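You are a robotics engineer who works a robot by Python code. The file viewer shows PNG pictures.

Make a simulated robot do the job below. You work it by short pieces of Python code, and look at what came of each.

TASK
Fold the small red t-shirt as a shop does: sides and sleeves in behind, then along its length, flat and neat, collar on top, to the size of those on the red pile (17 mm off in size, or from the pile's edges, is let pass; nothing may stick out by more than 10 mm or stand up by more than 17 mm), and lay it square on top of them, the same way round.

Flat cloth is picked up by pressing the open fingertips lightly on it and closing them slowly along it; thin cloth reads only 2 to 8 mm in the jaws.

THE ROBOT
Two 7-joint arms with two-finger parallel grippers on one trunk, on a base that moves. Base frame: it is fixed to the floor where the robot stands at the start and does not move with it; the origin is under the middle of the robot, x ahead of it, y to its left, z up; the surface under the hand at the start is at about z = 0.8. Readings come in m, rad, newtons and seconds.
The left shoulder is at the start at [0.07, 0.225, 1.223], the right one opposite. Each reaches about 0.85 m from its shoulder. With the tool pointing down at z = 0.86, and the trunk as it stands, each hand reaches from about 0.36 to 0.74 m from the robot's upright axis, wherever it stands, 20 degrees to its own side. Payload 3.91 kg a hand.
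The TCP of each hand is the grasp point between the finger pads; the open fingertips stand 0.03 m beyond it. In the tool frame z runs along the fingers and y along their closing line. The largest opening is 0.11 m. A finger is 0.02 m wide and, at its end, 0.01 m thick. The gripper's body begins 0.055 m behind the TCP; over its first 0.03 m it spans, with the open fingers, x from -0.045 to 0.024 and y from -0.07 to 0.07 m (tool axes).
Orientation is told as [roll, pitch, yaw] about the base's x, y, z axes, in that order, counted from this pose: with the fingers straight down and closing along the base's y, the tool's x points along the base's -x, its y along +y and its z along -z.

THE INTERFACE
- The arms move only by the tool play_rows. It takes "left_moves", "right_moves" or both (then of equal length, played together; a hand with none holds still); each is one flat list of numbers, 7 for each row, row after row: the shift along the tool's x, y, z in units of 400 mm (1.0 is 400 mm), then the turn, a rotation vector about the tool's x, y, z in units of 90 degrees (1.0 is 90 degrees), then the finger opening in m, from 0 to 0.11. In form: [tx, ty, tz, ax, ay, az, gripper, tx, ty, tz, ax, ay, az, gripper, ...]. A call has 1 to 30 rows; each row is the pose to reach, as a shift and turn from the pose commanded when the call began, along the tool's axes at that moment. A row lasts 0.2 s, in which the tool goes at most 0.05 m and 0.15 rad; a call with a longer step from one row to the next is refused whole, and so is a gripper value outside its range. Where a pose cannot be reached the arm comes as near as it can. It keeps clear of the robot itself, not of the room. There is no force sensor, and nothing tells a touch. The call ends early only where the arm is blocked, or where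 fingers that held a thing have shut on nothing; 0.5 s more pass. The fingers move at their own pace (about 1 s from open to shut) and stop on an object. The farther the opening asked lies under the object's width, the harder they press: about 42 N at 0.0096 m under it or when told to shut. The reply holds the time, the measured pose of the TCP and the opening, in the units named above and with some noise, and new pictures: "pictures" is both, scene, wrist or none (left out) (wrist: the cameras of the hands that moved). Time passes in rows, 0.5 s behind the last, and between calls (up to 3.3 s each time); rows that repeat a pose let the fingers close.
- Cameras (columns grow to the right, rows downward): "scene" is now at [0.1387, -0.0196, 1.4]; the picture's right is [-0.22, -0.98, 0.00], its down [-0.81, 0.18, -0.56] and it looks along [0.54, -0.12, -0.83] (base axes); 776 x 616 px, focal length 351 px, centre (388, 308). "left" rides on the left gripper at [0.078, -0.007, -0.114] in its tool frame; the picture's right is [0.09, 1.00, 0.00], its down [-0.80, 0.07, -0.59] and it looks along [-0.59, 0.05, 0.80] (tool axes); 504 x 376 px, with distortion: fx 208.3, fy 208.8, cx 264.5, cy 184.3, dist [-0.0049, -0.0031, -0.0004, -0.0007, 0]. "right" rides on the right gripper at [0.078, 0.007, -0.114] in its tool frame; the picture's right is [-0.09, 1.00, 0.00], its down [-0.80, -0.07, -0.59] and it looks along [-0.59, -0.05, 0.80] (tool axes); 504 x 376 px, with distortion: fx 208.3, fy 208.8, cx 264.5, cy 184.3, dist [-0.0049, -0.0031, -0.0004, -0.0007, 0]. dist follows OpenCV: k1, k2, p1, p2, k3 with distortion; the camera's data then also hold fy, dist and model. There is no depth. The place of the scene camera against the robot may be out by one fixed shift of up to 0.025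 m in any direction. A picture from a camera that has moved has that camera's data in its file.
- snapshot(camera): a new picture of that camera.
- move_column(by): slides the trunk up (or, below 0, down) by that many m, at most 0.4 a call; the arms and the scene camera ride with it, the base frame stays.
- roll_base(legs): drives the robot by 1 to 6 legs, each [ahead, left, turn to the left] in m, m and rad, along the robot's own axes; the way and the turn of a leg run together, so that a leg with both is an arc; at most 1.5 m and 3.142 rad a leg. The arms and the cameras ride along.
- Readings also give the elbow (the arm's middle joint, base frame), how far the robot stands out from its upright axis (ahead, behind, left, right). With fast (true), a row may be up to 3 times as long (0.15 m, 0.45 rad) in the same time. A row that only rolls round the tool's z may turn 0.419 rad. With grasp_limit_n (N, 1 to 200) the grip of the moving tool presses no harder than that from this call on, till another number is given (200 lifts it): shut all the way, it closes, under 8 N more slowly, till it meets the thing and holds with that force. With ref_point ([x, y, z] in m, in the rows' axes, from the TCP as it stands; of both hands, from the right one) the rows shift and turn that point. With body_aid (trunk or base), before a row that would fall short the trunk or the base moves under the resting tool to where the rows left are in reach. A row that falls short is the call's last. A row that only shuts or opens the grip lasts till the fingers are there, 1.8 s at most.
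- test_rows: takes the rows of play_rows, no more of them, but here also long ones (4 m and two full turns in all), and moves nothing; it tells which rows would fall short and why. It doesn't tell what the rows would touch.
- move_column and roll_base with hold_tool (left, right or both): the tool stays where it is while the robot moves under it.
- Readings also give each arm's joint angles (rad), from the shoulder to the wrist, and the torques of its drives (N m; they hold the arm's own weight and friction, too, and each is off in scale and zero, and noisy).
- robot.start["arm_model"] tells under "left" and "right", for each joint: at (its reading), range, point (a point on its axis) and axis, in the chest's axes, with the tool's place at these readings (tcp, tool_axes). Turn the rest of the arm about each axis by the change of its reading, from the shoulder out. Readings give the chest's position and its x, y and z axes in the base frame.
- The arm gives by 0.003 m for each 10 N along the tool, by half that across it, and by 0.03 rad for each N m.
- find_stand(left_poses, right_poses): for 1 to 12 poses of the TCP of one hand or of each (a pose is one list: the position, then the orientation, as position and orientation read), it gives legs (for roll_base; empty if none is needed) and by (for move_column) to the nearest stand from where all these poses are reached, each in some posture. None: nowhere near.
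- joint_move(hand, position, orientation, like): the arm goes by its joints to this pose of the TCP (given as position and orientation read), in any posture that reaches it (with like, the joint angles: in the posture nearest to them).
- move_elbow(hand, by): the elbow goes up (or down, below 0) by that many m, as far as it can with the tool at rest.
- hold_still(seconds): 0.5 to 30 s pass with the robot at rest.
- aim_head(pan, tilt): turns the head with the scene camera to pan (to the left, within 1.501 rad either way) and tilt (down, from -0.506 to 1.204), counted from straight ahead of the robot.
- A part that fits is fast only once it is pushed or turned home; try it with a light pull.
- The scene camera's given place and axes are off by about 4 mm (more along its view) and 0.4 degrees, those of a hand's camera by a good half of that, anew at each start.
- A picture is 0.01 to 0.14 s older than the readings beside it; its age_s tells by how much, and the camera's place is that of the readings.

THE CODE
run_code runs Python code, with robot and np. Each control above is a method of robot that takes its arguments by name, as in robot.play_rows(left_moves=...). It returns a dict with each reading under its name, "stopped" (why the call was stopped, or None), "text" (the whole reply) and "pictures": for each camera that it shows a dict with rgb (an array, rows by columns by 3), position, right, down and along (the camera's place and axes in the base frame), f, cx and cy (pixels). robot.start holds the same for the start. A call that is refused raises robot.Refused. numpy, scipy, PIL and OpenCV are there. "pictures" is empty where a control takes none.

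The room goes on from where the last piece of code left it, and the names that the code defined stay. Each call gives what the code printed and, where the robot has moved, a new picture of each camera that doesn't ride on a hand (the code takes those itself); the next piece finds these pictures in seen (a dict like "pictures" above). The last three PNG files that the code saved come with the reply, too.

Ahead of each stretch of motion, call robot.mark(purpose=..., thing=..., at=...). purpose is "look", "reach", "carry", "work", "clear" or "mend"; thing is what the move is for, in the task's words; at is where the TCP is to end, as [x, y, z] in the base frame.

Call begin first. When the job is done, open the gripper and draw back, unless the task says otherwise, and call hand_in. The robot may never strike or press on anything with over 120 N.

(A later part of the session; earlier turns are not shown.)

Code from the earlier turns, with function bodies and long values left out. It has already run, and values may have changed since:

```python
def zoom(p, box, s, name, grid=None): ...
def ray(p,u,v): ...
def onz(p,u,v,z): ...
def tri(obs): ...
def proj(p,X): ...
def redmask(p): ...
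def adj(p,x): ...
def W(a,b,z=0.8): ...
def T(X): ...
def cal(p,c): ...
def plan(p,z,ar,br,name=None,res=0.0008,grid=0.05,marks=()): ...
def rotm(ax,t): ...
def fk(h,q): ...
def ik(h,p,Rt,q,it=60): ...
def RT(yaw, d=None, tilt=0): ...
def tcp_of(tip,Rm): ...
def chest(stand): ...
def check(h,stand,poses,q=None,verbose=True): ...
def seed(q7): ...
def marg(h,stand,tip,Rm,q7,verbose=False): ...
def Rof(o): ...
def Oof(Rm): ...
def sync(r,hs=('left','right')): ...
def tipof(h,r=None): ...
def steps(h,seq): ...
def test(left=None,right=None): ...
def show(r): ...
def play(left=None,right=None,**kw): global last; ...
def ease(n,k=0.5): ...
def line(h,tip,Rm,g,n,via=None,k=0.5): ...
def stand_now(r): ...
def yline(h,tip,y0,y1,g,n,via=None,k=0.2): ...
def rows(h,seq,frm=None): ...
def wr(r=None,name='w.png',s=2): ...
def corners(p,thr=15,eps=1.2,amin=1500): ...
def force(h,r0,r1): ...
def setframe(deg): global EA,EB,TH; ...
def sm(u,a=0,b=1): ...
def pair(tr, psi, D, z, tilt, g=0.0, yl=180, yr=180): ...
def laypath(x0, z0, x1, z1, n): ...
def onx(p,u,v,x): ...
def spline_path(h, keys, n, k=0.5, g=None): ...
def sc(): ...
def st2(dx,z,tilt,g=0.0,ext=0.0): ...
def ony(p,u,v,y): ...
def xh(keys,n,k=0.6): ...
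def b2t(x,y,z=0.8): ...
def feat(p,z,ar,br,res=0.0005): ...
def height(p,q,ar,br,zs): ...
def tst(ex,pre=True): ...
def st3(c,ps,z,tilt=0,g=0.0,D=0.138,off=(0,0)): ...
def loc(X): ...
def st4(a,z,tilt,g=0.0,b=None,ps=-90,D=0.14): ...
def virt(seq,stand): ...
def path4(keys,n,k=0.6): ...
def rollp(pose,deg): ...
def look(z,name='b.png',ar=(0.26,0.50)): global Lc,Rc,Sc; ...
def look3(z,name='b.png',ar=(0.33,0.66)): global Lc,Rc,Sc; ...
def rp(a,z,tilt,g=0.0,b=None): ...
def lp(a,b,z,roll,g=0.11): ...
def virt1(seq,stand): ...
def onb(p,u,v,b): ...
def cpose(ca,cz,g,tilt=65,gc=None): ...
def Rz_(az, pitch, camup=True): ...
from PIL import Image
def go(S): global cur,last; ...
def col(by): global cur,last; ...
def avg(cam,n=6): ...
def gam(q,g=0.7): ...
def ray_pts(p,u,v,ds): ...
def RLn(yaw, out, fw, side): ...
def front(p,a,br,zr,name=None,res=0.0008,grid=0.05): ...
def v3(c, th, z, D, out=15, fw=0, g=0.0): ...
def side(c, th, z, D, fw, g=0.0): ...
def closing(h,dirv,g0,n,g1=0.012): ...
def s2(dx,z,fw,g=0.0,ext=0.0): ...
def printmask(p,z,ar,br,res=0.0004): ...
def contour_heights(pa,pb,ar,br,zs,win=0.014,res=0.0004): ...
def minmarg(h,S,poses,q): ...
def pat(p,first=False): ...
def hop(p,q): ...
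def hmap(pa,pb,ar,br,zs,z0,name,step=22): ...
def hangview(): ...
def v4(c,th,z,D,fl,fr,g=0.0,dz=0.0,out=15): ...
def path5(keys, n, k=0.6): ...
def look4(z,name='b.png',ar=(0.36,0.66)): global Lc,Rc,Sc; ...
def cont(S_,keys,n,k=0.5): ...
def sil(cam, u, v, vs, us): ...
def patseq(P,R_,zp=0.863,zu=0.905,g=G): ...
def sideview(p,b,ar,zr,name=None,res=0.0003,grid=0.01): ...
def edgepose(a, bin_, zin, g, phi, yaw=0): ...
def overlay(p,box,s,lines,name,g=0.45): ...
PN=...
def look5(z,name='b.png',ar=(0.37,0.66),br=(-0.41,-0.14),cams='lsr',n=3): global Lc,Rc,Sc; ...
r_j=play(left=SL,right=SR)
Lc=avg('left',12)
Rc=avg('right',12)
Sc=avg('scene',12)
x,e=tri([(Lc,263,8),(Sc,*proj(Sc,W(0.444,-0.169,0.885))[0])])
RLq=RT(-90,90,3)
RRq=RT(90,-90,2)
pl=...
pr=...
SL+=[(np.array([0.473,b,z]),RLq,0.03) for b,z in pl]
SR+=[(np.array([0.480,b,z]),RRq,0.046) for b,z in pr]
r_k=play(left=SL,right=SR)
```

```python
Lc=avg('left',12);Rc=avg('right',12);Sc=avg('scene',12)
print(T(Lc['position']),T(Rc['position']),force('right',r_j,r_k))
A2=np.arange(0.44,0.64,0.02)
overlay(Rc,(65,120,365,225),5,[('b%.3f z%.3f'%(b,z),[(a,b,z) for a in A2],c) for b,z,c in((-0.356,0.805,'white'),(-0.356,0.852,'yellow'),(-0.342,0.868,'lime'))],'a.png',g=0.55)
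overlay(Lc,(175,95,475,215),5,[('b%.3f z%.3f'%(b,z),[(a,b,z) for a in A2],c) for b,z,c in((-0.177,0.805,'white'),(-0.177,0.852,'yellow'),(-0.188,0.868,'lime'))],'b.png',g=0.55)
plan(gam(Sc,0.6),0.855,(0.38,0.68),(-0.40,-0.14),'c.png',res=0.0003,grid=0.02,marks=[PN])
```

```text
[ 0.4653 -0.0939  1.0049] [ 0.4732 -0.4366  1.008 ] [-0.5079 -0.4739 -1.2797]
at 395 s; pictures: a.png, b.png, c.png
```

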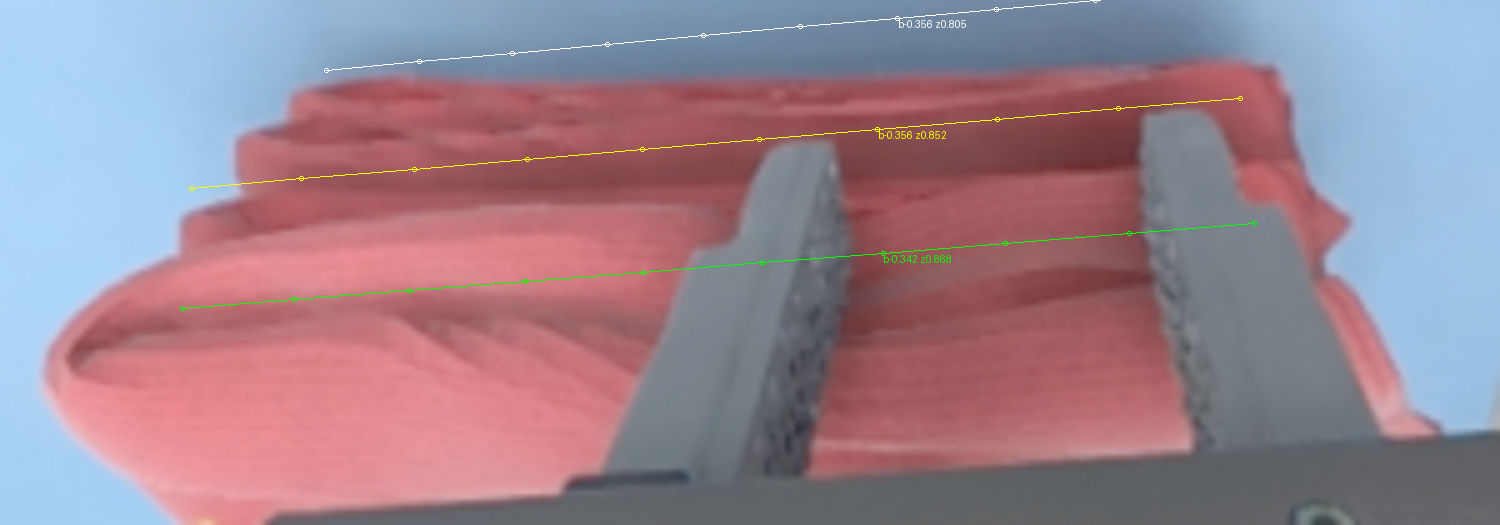

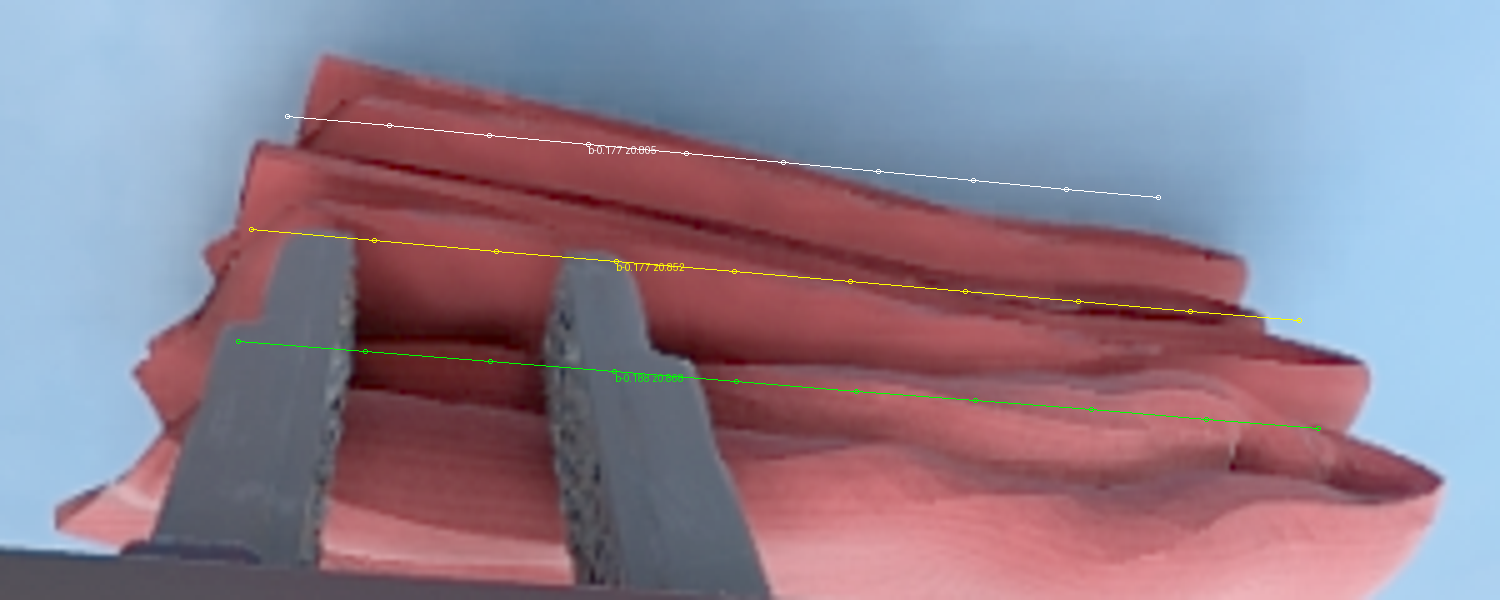

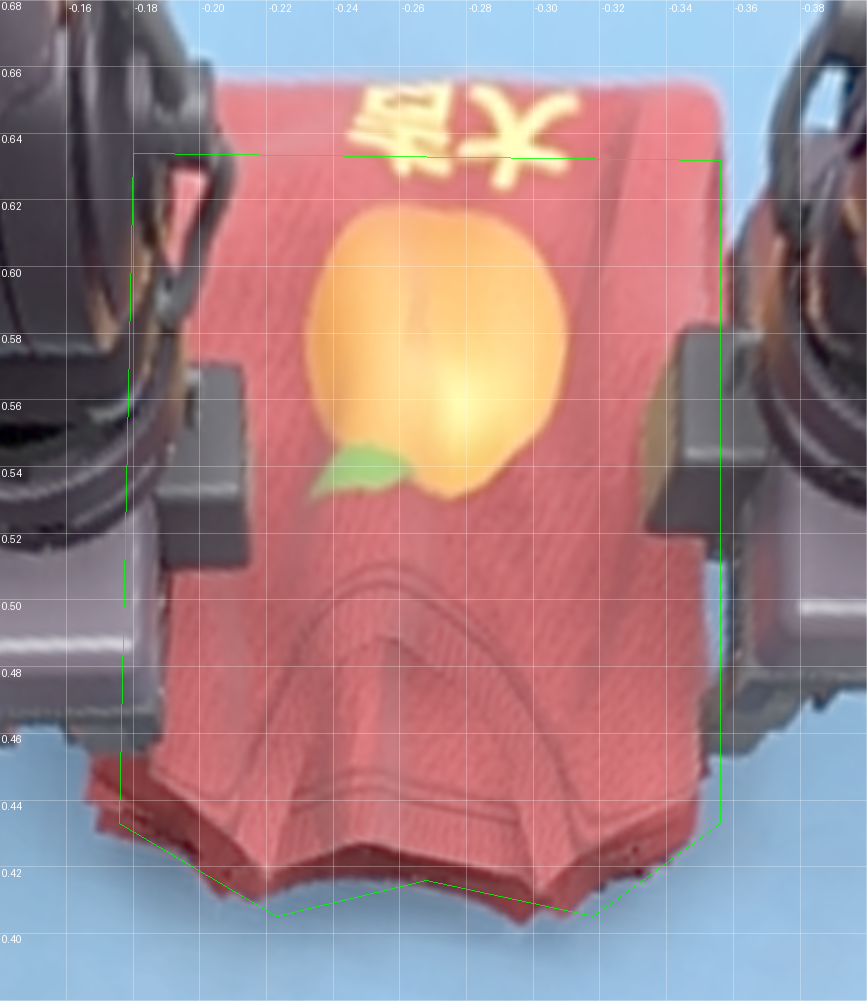

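```python
robot.mark(purpose='mend',thing="let the small red t-shirt's sides settle",at=[float(v) for v in tcp_of(W(0.505,-0.125,0.895),RT(-90,90,25))])
SL=[(np.array([0.473,b,z]),RLq,0.03) for b,z in[(-0.175,0.866),(-0.169,0.8665),(-0.161,0.867),(-0.152,0.868)]]
SL=cont(SL,[(np.array([0.485,-0.135,0.878]),RT(-90,90,12),0.11),(np.array([0.505,-0.125,0.895]),RT(-90,90,28),0.11)],12,k=0.3)
SR=[(np.array([0.480,b,z]),RRq,0.046) for b,z in[(-0.352,0.868),(-0.3515,0.8685),(-0.351,0.869),(-0.350,0.8697),(-0.3495,0.8705),(-0.350,0.8712),(-0.354,0.8715),(-0.361,0.872),(-0.371,0.874)]]
SR=cont(SR,[(np.array([0.49,-0.392,0.90]),RT(90,-90,4),0.08),(np.array([0.505,-0.402,0.945]),RT(90,-90,6),0.08)],7,k=0.4)
test(left=SL,right=SR)
r_l=play(left=SL,right=SR)
PN=[(0.437,-0.166),(0.407,-0.213),(0.416,-0.260),(0.403,-0.309),(0.429,-0.348),(0.628,-0.357),(0.638,-0.181),(0.437,-0.166)]
look5(0.88)
zoom(gam(Sc,0.6),(315,270,475,430),6,'c.png',20)
```

```text
{'left': (16, (np.float64(0.0091), 0.049)), 'right': (16, (np.float64(0.014), 0.014))}
every row is in reach
t 398.4 stopped None chest [0.0281, -0.2352, 1.2102]
left tip [ 0.5052 -0.1252  0.8942] cmd [ 0.505 -0.125  0.895] rot err [ 0.001 -0.002 -0.   ] gap 0.1098 
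   q [1.712, 0.953, -1.932, 2.112, -0.874, 0.148, 1.147] tau [10.79, -0.66, 10.83, 1.33, 0.67, 0.15, 0.03]
right tip [ 0.505  -0.4016  0.945 ] cmd [ 0.505 -0.402  0.945] rot err [-0.003 -0.002 -0.002] gap 0.0796 
   q [2.11, 0.956, -2.094, 2.175, -1.241, 0.239, 1.196] tau [8.77, -4.06, 5.37, -0.73, 0.13, 0.04, -0.04]
at 398 s; pictures: scene, w.png, b.png, c.png
```

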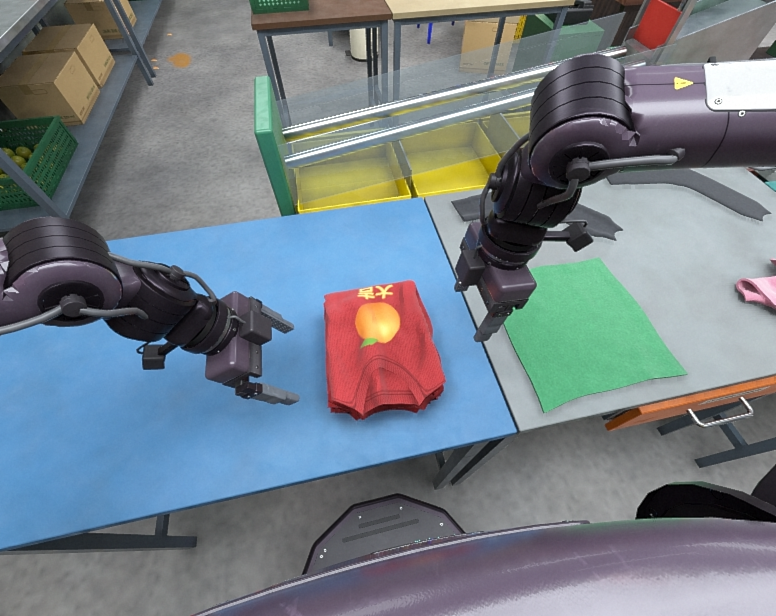

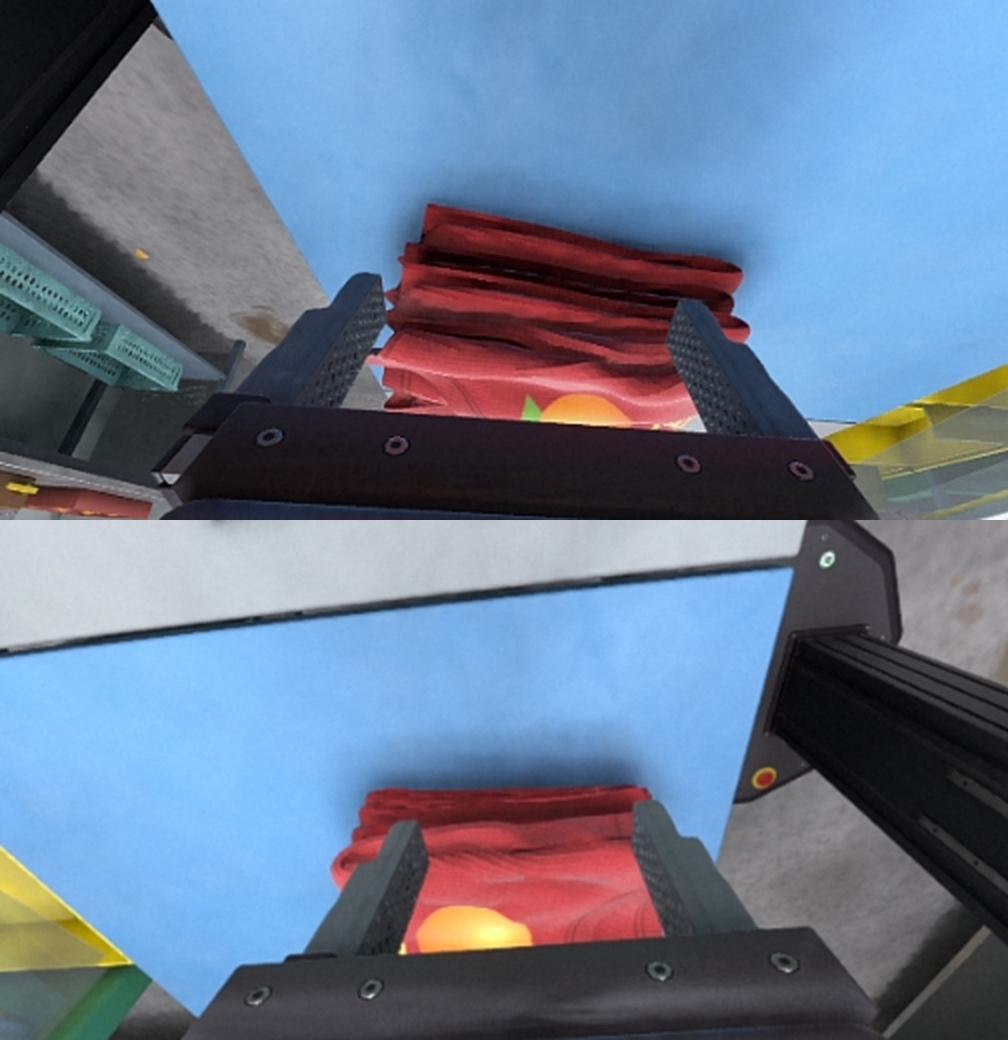

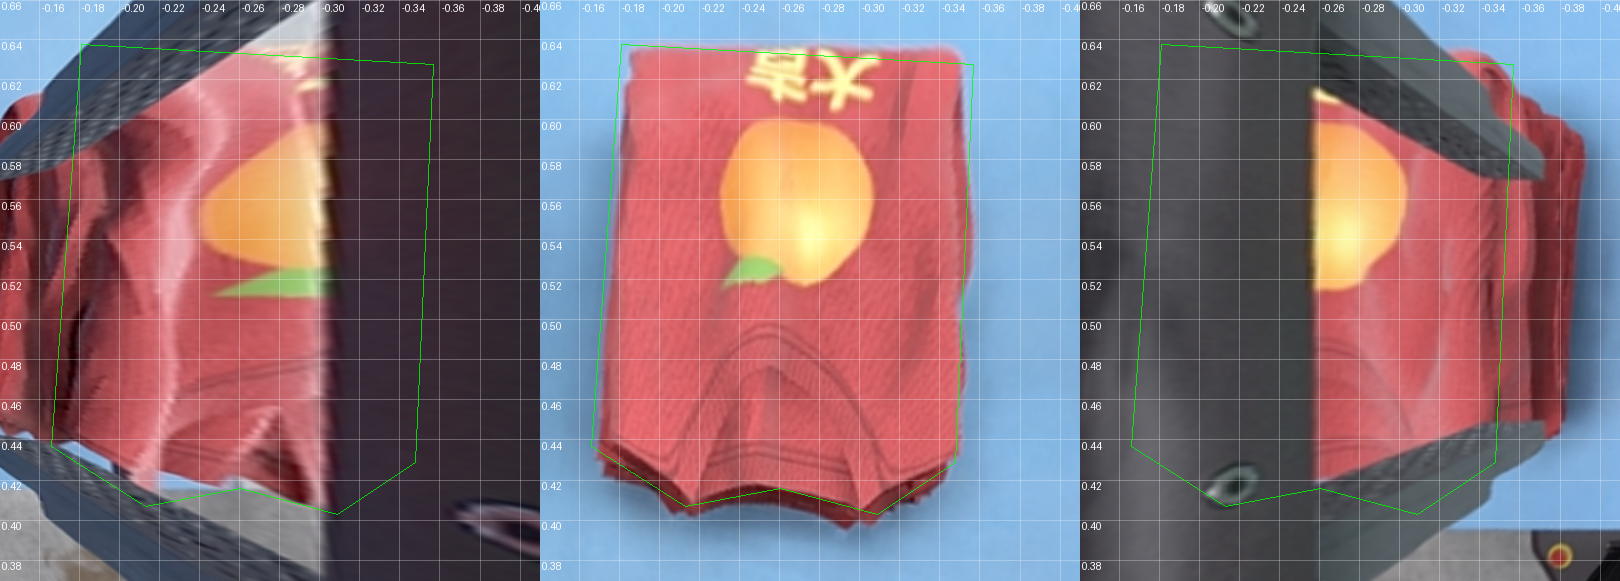

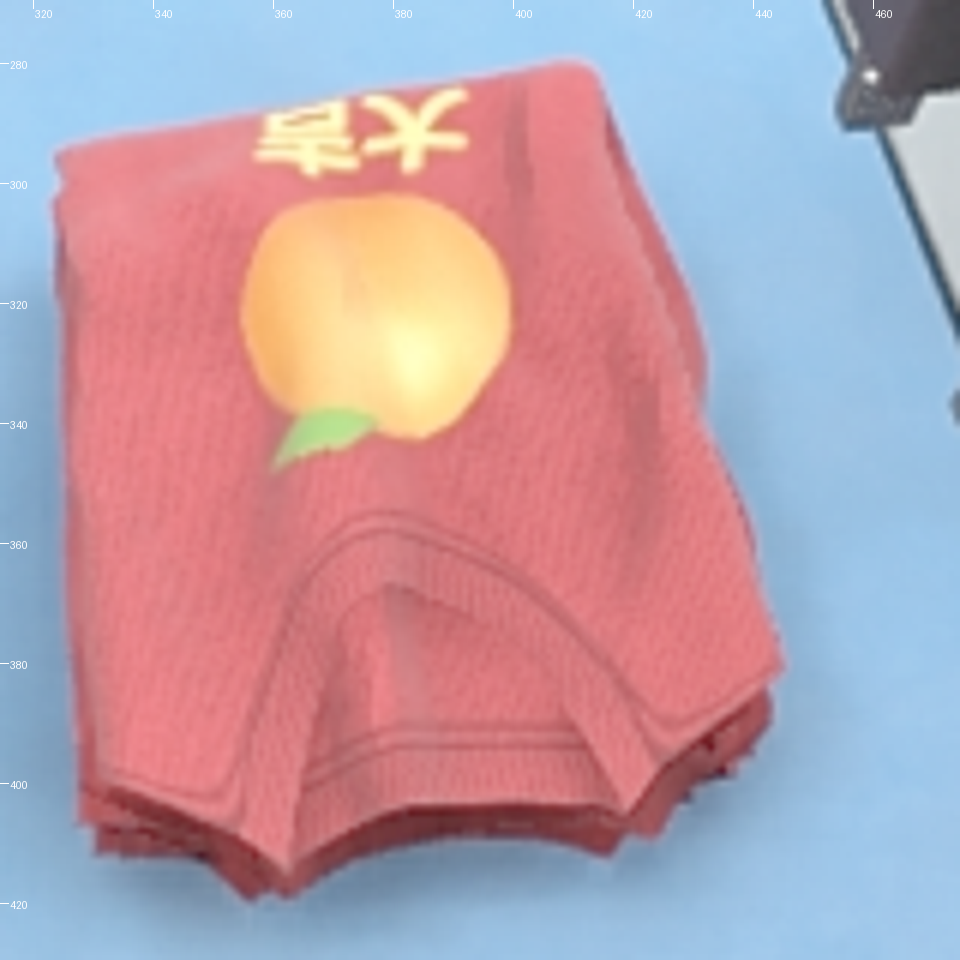

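```python
Lc=avg('left',12);Rc=avg('right',12);Sc=avg('scene',12)
print(T(Lc['position']),T(Rc['position']))
zoom(gam(Lc,0.55),(180,135,380,220),7,'a.png',10)
zoom(gam(Rc,0.55),(155,125,345,225),7,'b.png',10)
plan(gam(Sc,0.6),0.885,(0.38,0.66),(-0.40,-0.14),'c.png',res=0.0003,grid=0.02,marks=[PN])
```

```text
[0.4981 0.0104 0.9852] [ 0.4975 -0.4945  1.0802]
at 398 s; pictures: a.png, b.png, c.png
```

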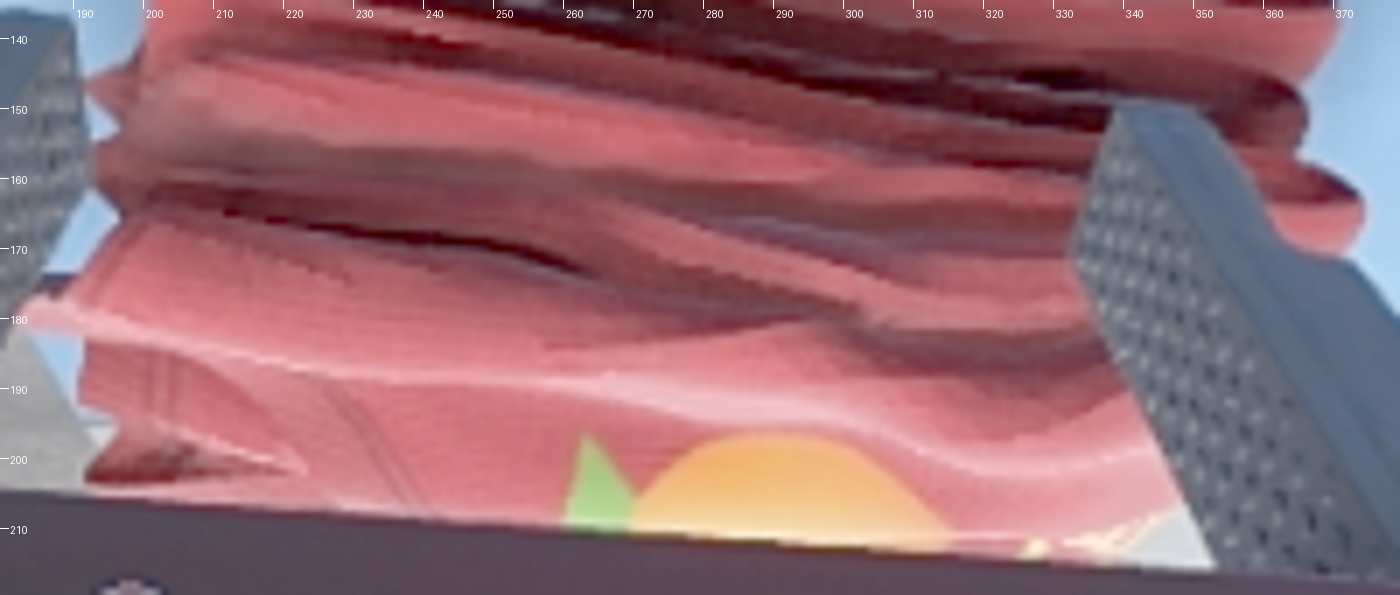

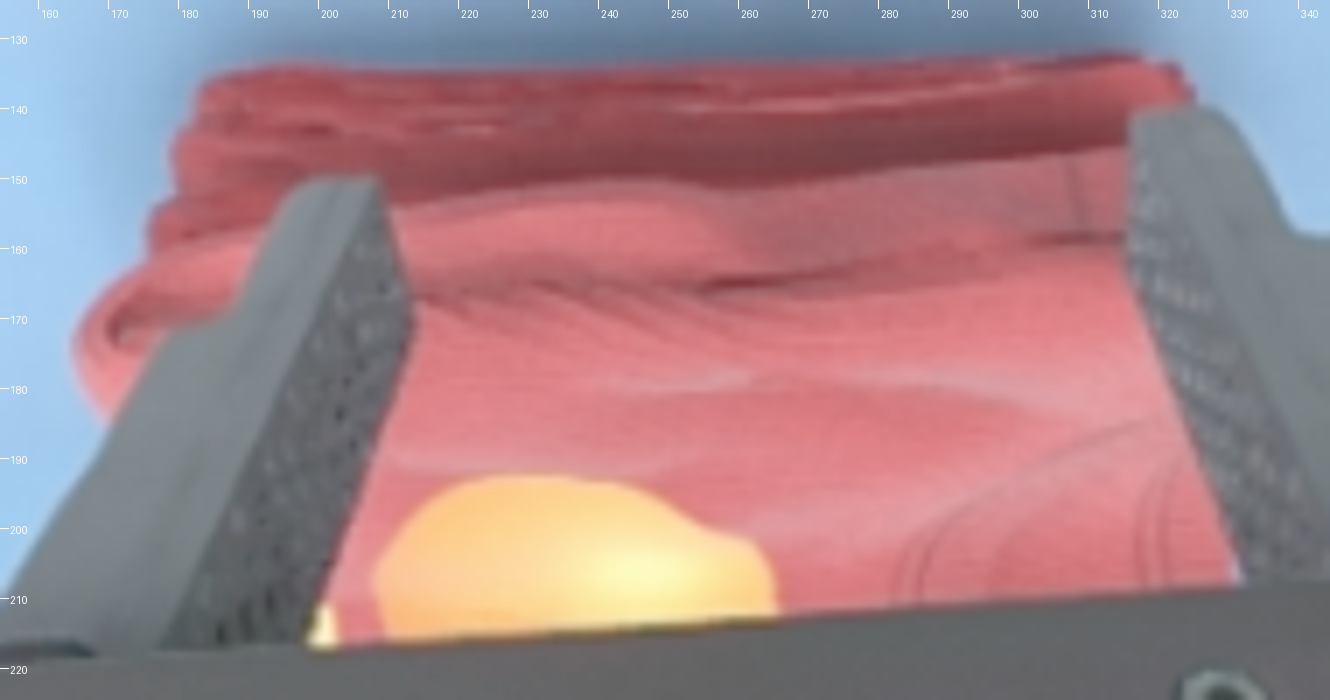

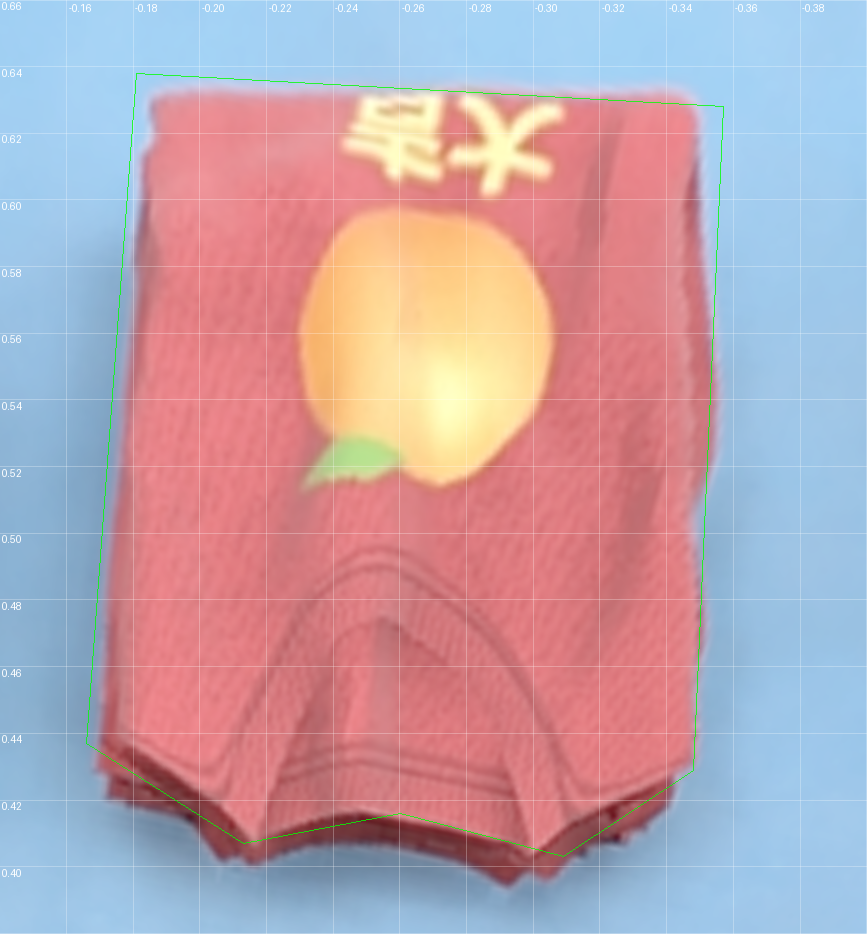

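```python
print([onb(Rc,u,v,-0.337).round(4) for u,v in((252,179),(285,178),(310,182))])
RRz=RT(90,-90,1)
robot.mark(purpose='mend',thing="smooth the ridge out of the small red t-shirt",at=[float(v) for v in tcp_of(W(0.488,-0.203,0.876),RRz)])
SR=line('right',(0.488,-0.214,0.897),RRz,0.068,11,via=(0.495,-0.23,0.965))
SR+=[(np.array([0.488,b,z]),RRz,0.068) for b,z in[(-0.214,0.886),(-0.2135,0.879),(-0.212,0.8758),(-0.2095,0.8752),(-0.2065,0.8752),(-0.204,0.8755),(-0.203,0.879),(-0.203,0.888),(-0.207,0.902),(-0.219,0.916),(-0.237,0.926),(-0.255,0.93)]]
SL=line('left',(0.52,-0.10,0.915),RT(-90,90,66),0.11,11);SL+=[SL[-1]]*(len(SR)-len(SL))
test(left=SL,right=SR)
r_m=play(left=SL,right=SR)
look5(0.88,cams='sr')
Lc=avg('left',10)
i1=sideview(gam(Lc,0.6),-0.19,(0.38,0.66),(0.84,0.92),res=0.0002);i2=sideview(gam(Lc,0.6),-0.255,(0.38,0.66),(0.84,0.92),res=0.0002)
im=Image.new('RGB',(i1.width,i1.height*2));im.paste(i1,(0,0));im.paste(i2,(0,i1.height));im.save('c.png')
```

```text
[array([ 0.5247, -0.337 ,  0.8956]), array([ 0.4863, -0.337 ,  0.8982]), array([ 0.4594, -0.337 ,  0.9081])]
{'left': (23, (np.float64(0.0049), 0.077)), 'right': (23, (np.float64(0.0275), 0.01))}
every row is in reach
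t 404.2 stopped None chest [0.0288, -0.2341, 1.2084]
left tip [ 0.5208 -0.101   0.915 ] cmd [ 0.52  -0.1    0.915] rot err [-0.001 -0.003 -0.   ] gap 0.1098 
   q [1.415, 1.255, -1.916, 1.934, -0.349, 0.686, 0.833] tau [9.78, 1.78, 10.61, 3.27, 0.89, 0.68, 0.0]
right tip [ 0.4885 -0.2559  0.9295] cmd [ 0.488 -0.255  0.93 ] rot err [ 0.003 -0.001 -0.003] gap 0.0675 
   q [1.99, 0.405, -1.951, 2.058, -1.187, 0.237, 1.642] tau [10.16, 0.13, 5.2, -1.0, -0.01, 0.01, -0.01]
at 404 s; pictures: scene, w.png, b.png, c.png
```

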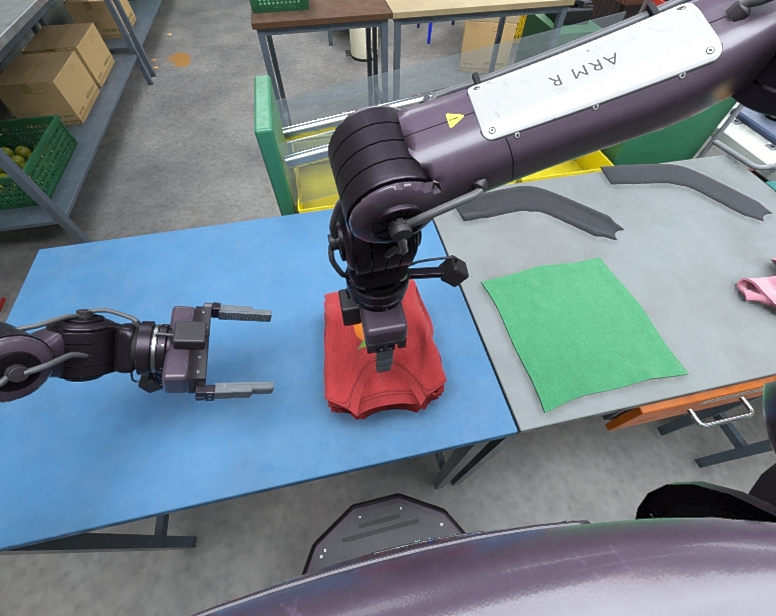

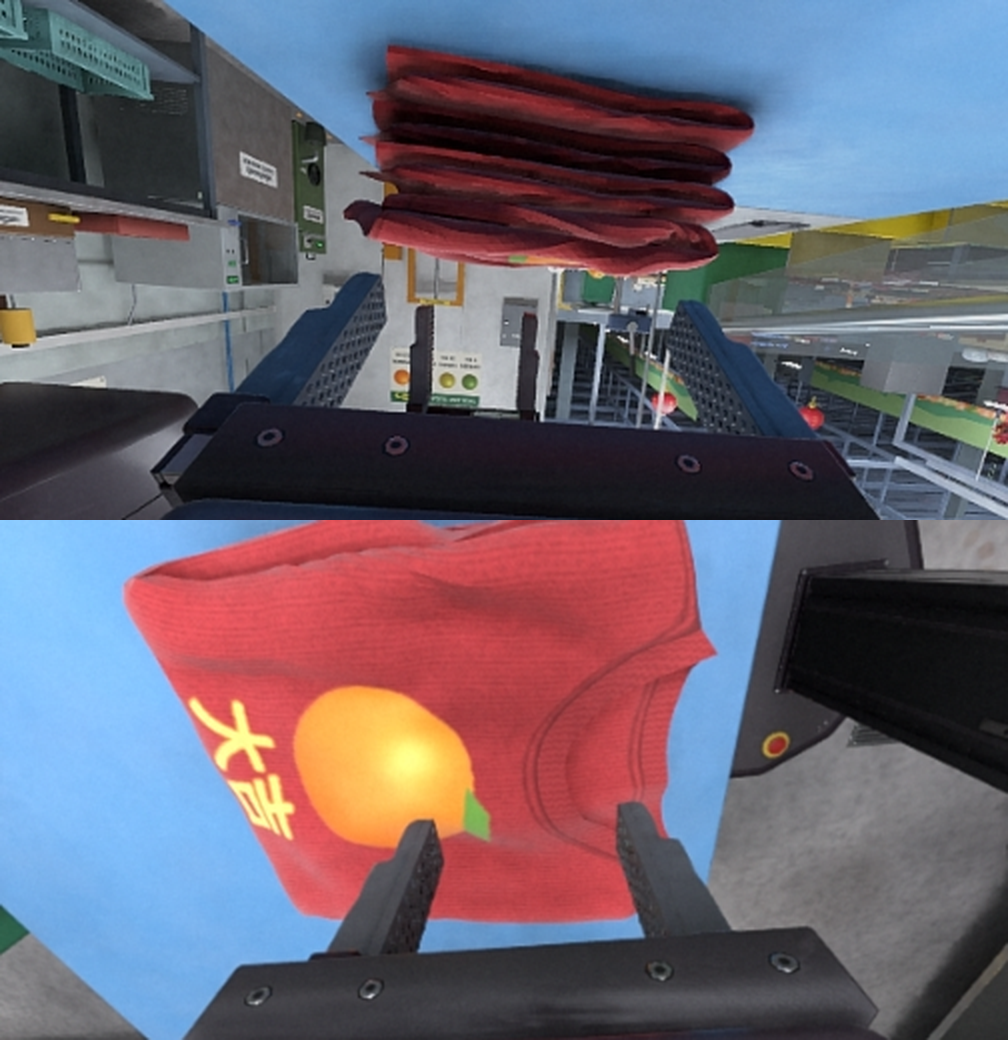

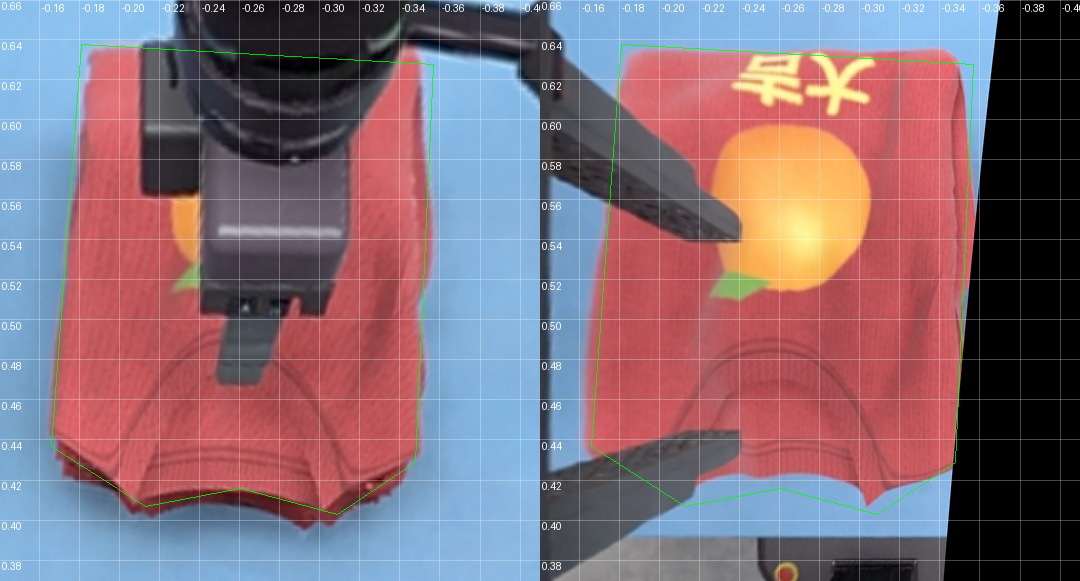

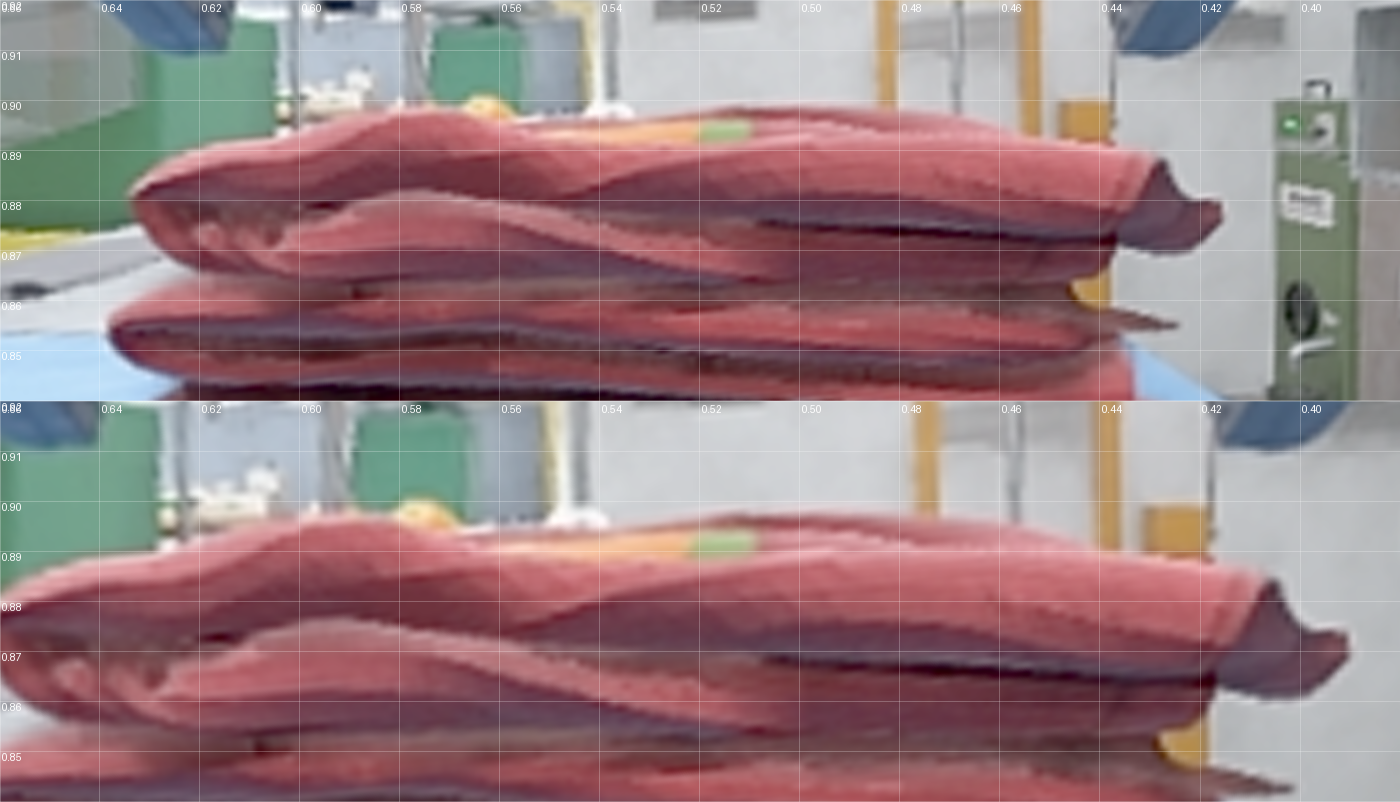

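```python
robot.mark(purpose='work',thing="pat the small red t-shirt's edges flat",at=[float(v) for v in tcp_of(W(0.495,-0.332,0.873),RRz)])
g=0.026
SR=line('right',(0.575,-0.201,0.903),RRz,g,7,via=(0.56,-0.21,0.935))
SR+=[(np.array([0.575,b,z]),RRz,g) for b,z in[(-0.201,0.889),(-0.2005,0.879),(-0.1995,0.8735),(-0.198,0.872),(-0.198,0.877),(-0.199,0.890)]]
SR=cont(SR,[(np.array([0.565,-0.213,0.912]),RRz,g),(np.array([0.535,-0.268,0.922]),RRz,g),(np.array([0.500,-0.326,0.912]),RRz,g),(np.array([0.495,-0.331,0.899]),RRz,g)],7,k=0.35)
SR+=[(np.array([0.495,b,z]),RRz,g) for b,z in[(-0.331,0.887),(-0.3305,0.878),(-0.330,0.8735),(-0.3295,0.8728),(-0.3295,0.878),(-0.330,0.892)]]
SR=cont(SR,[(np.array([0.505,-0.318,0.92]),RRz,0.05),(np.array([0.525,-0.295,0.94]),RRz,0.05)],4,k=0.3)
test(right=SR)
r_n=play(right=SR)
def prof(name='c.png',bs=(-0.19,-0.335)):
    global Lc
    Lc=avg('left',10)
    ims=[sideview(gam(Lc,0.6),b,(0.38,0.66),(0.84,0.92),res=0.0002) for b in bs]
    im=Image.new('RGB',(ims[0].width,ims[0].height*len(ims)))
    for i,k in enumerate(ims): im.paste(k,(0,i*k.height))
    im.save(name)
look5(0.88,cams='sr');prof()
```

```text
{'right': (30, (np.float64(0.0317), 0.0))}
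every row is in reach
t 410.8 stopped None chest [0.0289, -0.2341, 1.2087]
left tip [ 0.5203 -0.1012  0.9147] cmd [ 0.52  -0.1    0.915] rot err [-0.001 -0.003 -0.   ] gap 0.1098 
   q [1.414, 1.255, -1.918, 1.936, -0.347, 0.684, 0.833] tau [9.93, 2.36, 10.66, 4.25, 0.9, 0.57, 0.0]
right tip [ 0.525  -0.2957  0.94  ] cmd [ 0.525 -0.295  0.94 ] rot err [0.001 0.003 0.004] gap 0.0503 
   q [2.039, 0.501, -2.016, 1.995, -1.196, 0.286, 1.466] tau [10.9, 0.45, 5.14, -0.86, 0.1, -0.1, 0.0]
at 411 s; pictures: scene, w.png, b.png, c.png
```

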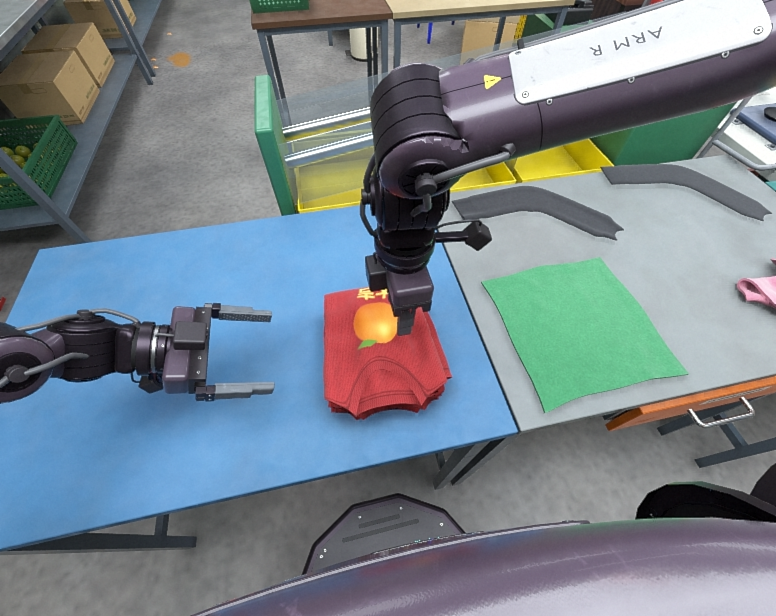

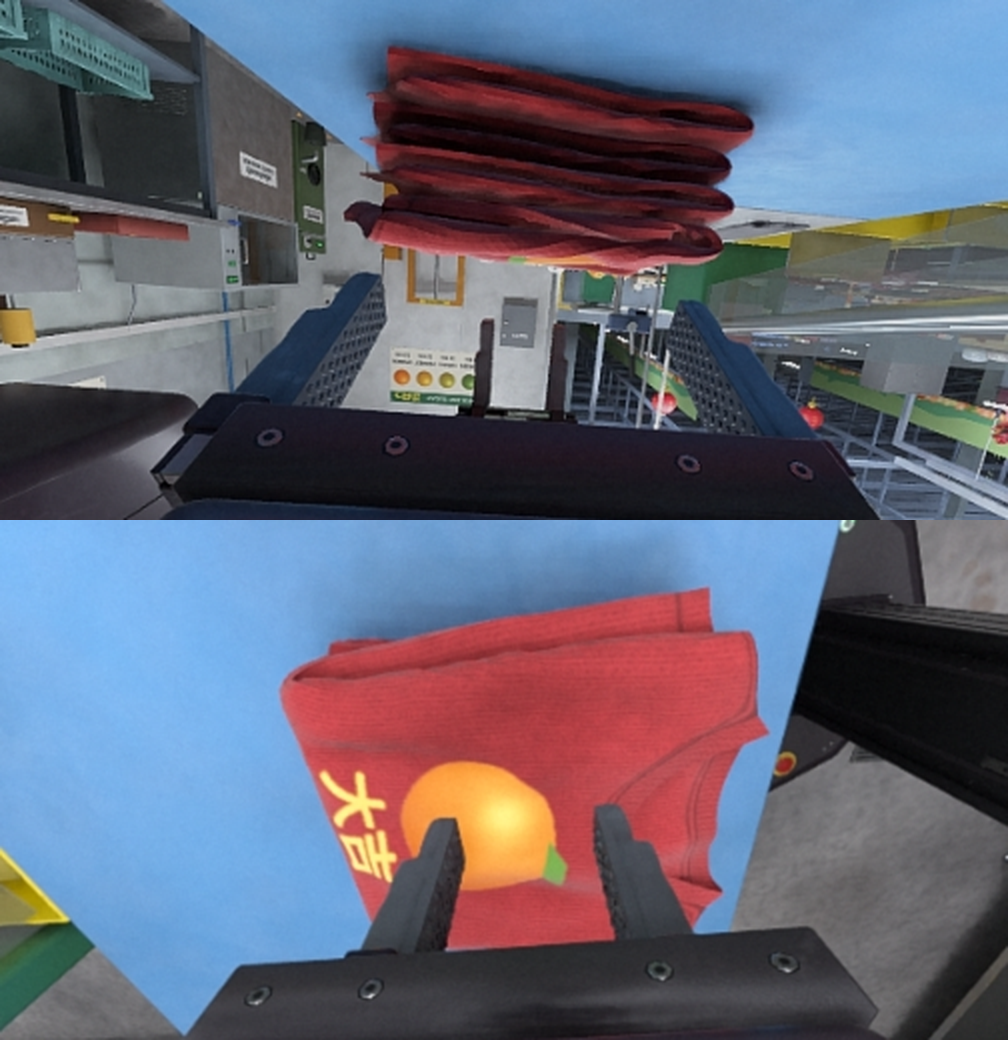

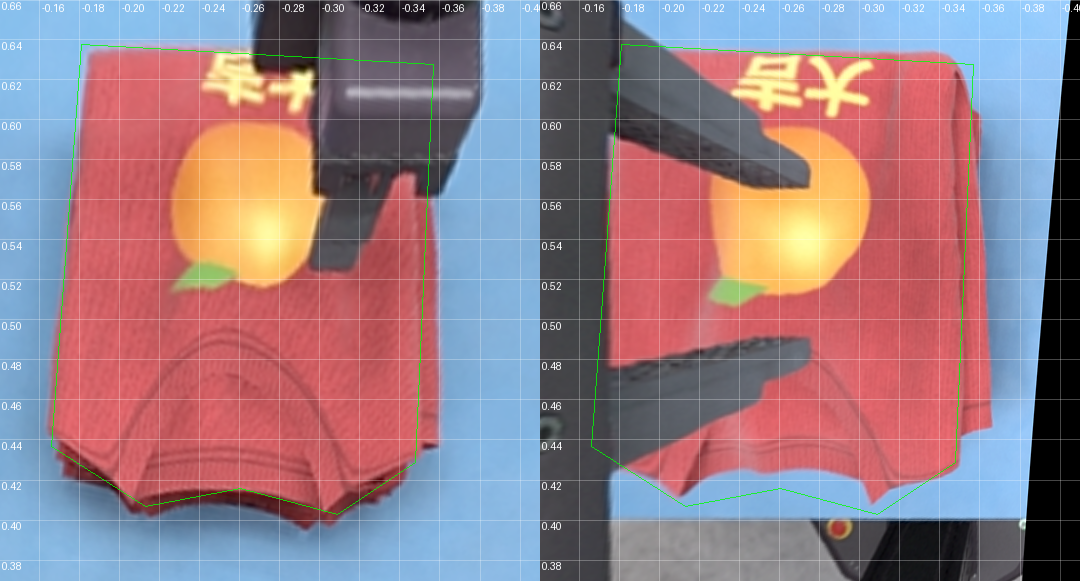

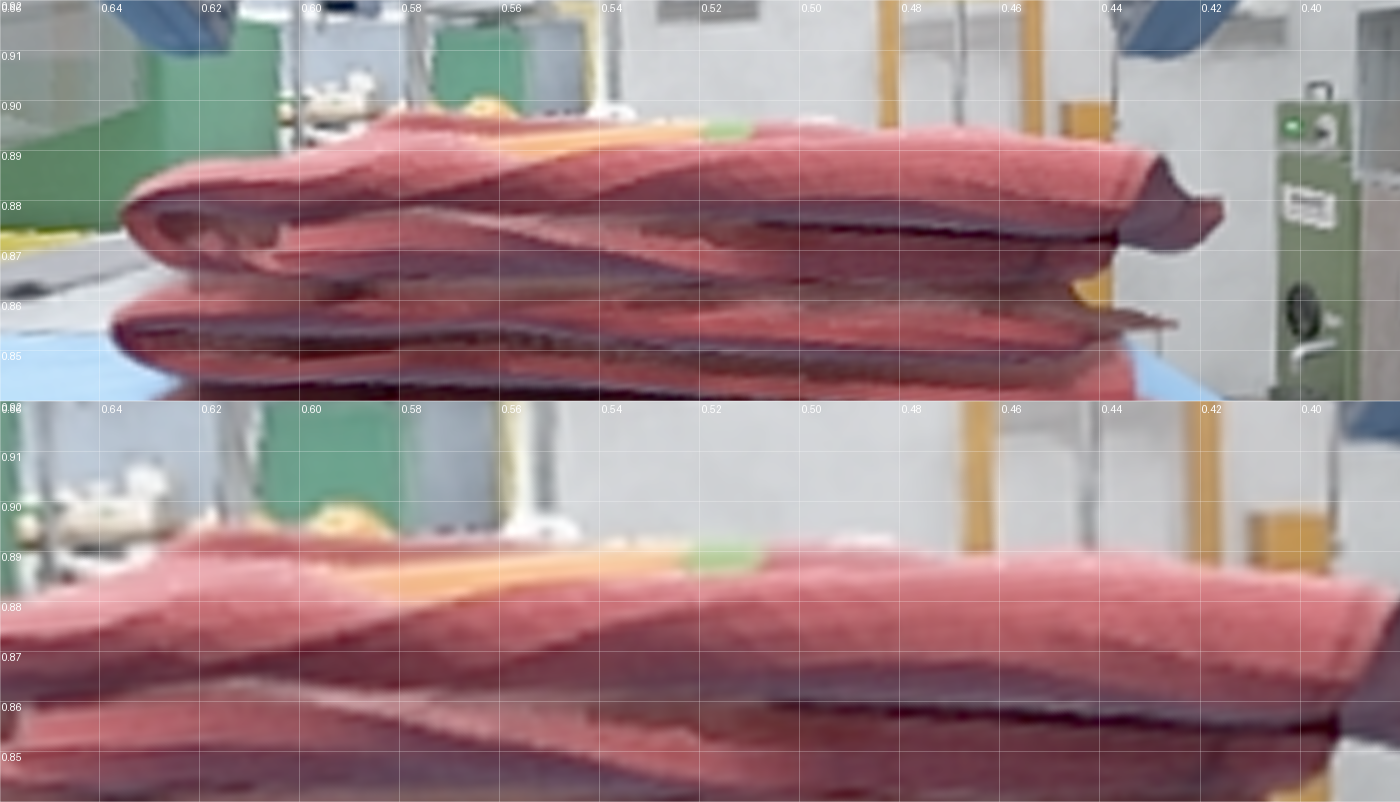

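```python
RLp=RT(-90,90,48);RRh=RT(90,-90,12)
robot.mark(purpose='mend',thing="red pile back to its place",at=[float(v) for v in tcp_of(W(0.52,-0.204,0.826),RLp)])
SL=line('left',(0.52,-0.149,0.826),RLp,0.11,9,via=(0.52,-0.115,0.835),k=0.4)
SL+=[(np.array([0.52,b,0.826]),RLp,0.11) for b in(-0.156,-0.162,-0.168,-0.175,-0.182,-0.189,-0.195,-0.200,-0.203,-0.204)]
SR=line('right',(0.4925,-0.437,0.90),RRh,0.065,len(SL),via=(0.505,-0.43,0.955))
test(left=SL,right=SR)
r_o=play(left=SL,right=SR)
print(force('left',r_n,r_o))
PN=[(0.433,-0.211),(0.408,-0.254),(0.418,-0.300),(0.408,-0.351),(0.433,-0.391),(0.631,-0.387),(0.631,-0.211),(0.433,-0.211)]
look5(0.88,cams='sr',br=(-0.44,-0.17));prof(bs=(-0.213,-0.37))
```

```text
{'left': (19, (np.float64(0.015), 0.043)), 'right': (19, (np.float64(0.0128), 0.013))}
every row is in reach
t 415.6 stopped None chest [0.028, -0.2357, 1.2092]
left tip [ 0.5205 -0.2044  0.8257] cmd [ 0.52  -0.204  0.826] rot err [-0.002 -0.001  0.002] gap 0.1098 
   q [1.384, 0.841, -1.967, 1.881, -0.398, 0.209, 0.962] tau [11.66, 1.02, 10.86, 4.11, 0.88, 0.43, -0.01]
right tip [ 0.493  -0.4375  0.9   ] cmd [ 0.4925 -0.437   0.9   ] rot err [ 0.001 -0.002  0.002] gap 0.0653 
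   q [2.028, 1.183, -2.168, 2.175, -1.161, 0.157, 0.97] tau [7.64, -4.8, 5.48, 0.09, 0.38, 0.15, -0.02]
[-0.5743  0.29    0.4033]
at 416 s; pictures: scene, w.png, b.png, c.png
```

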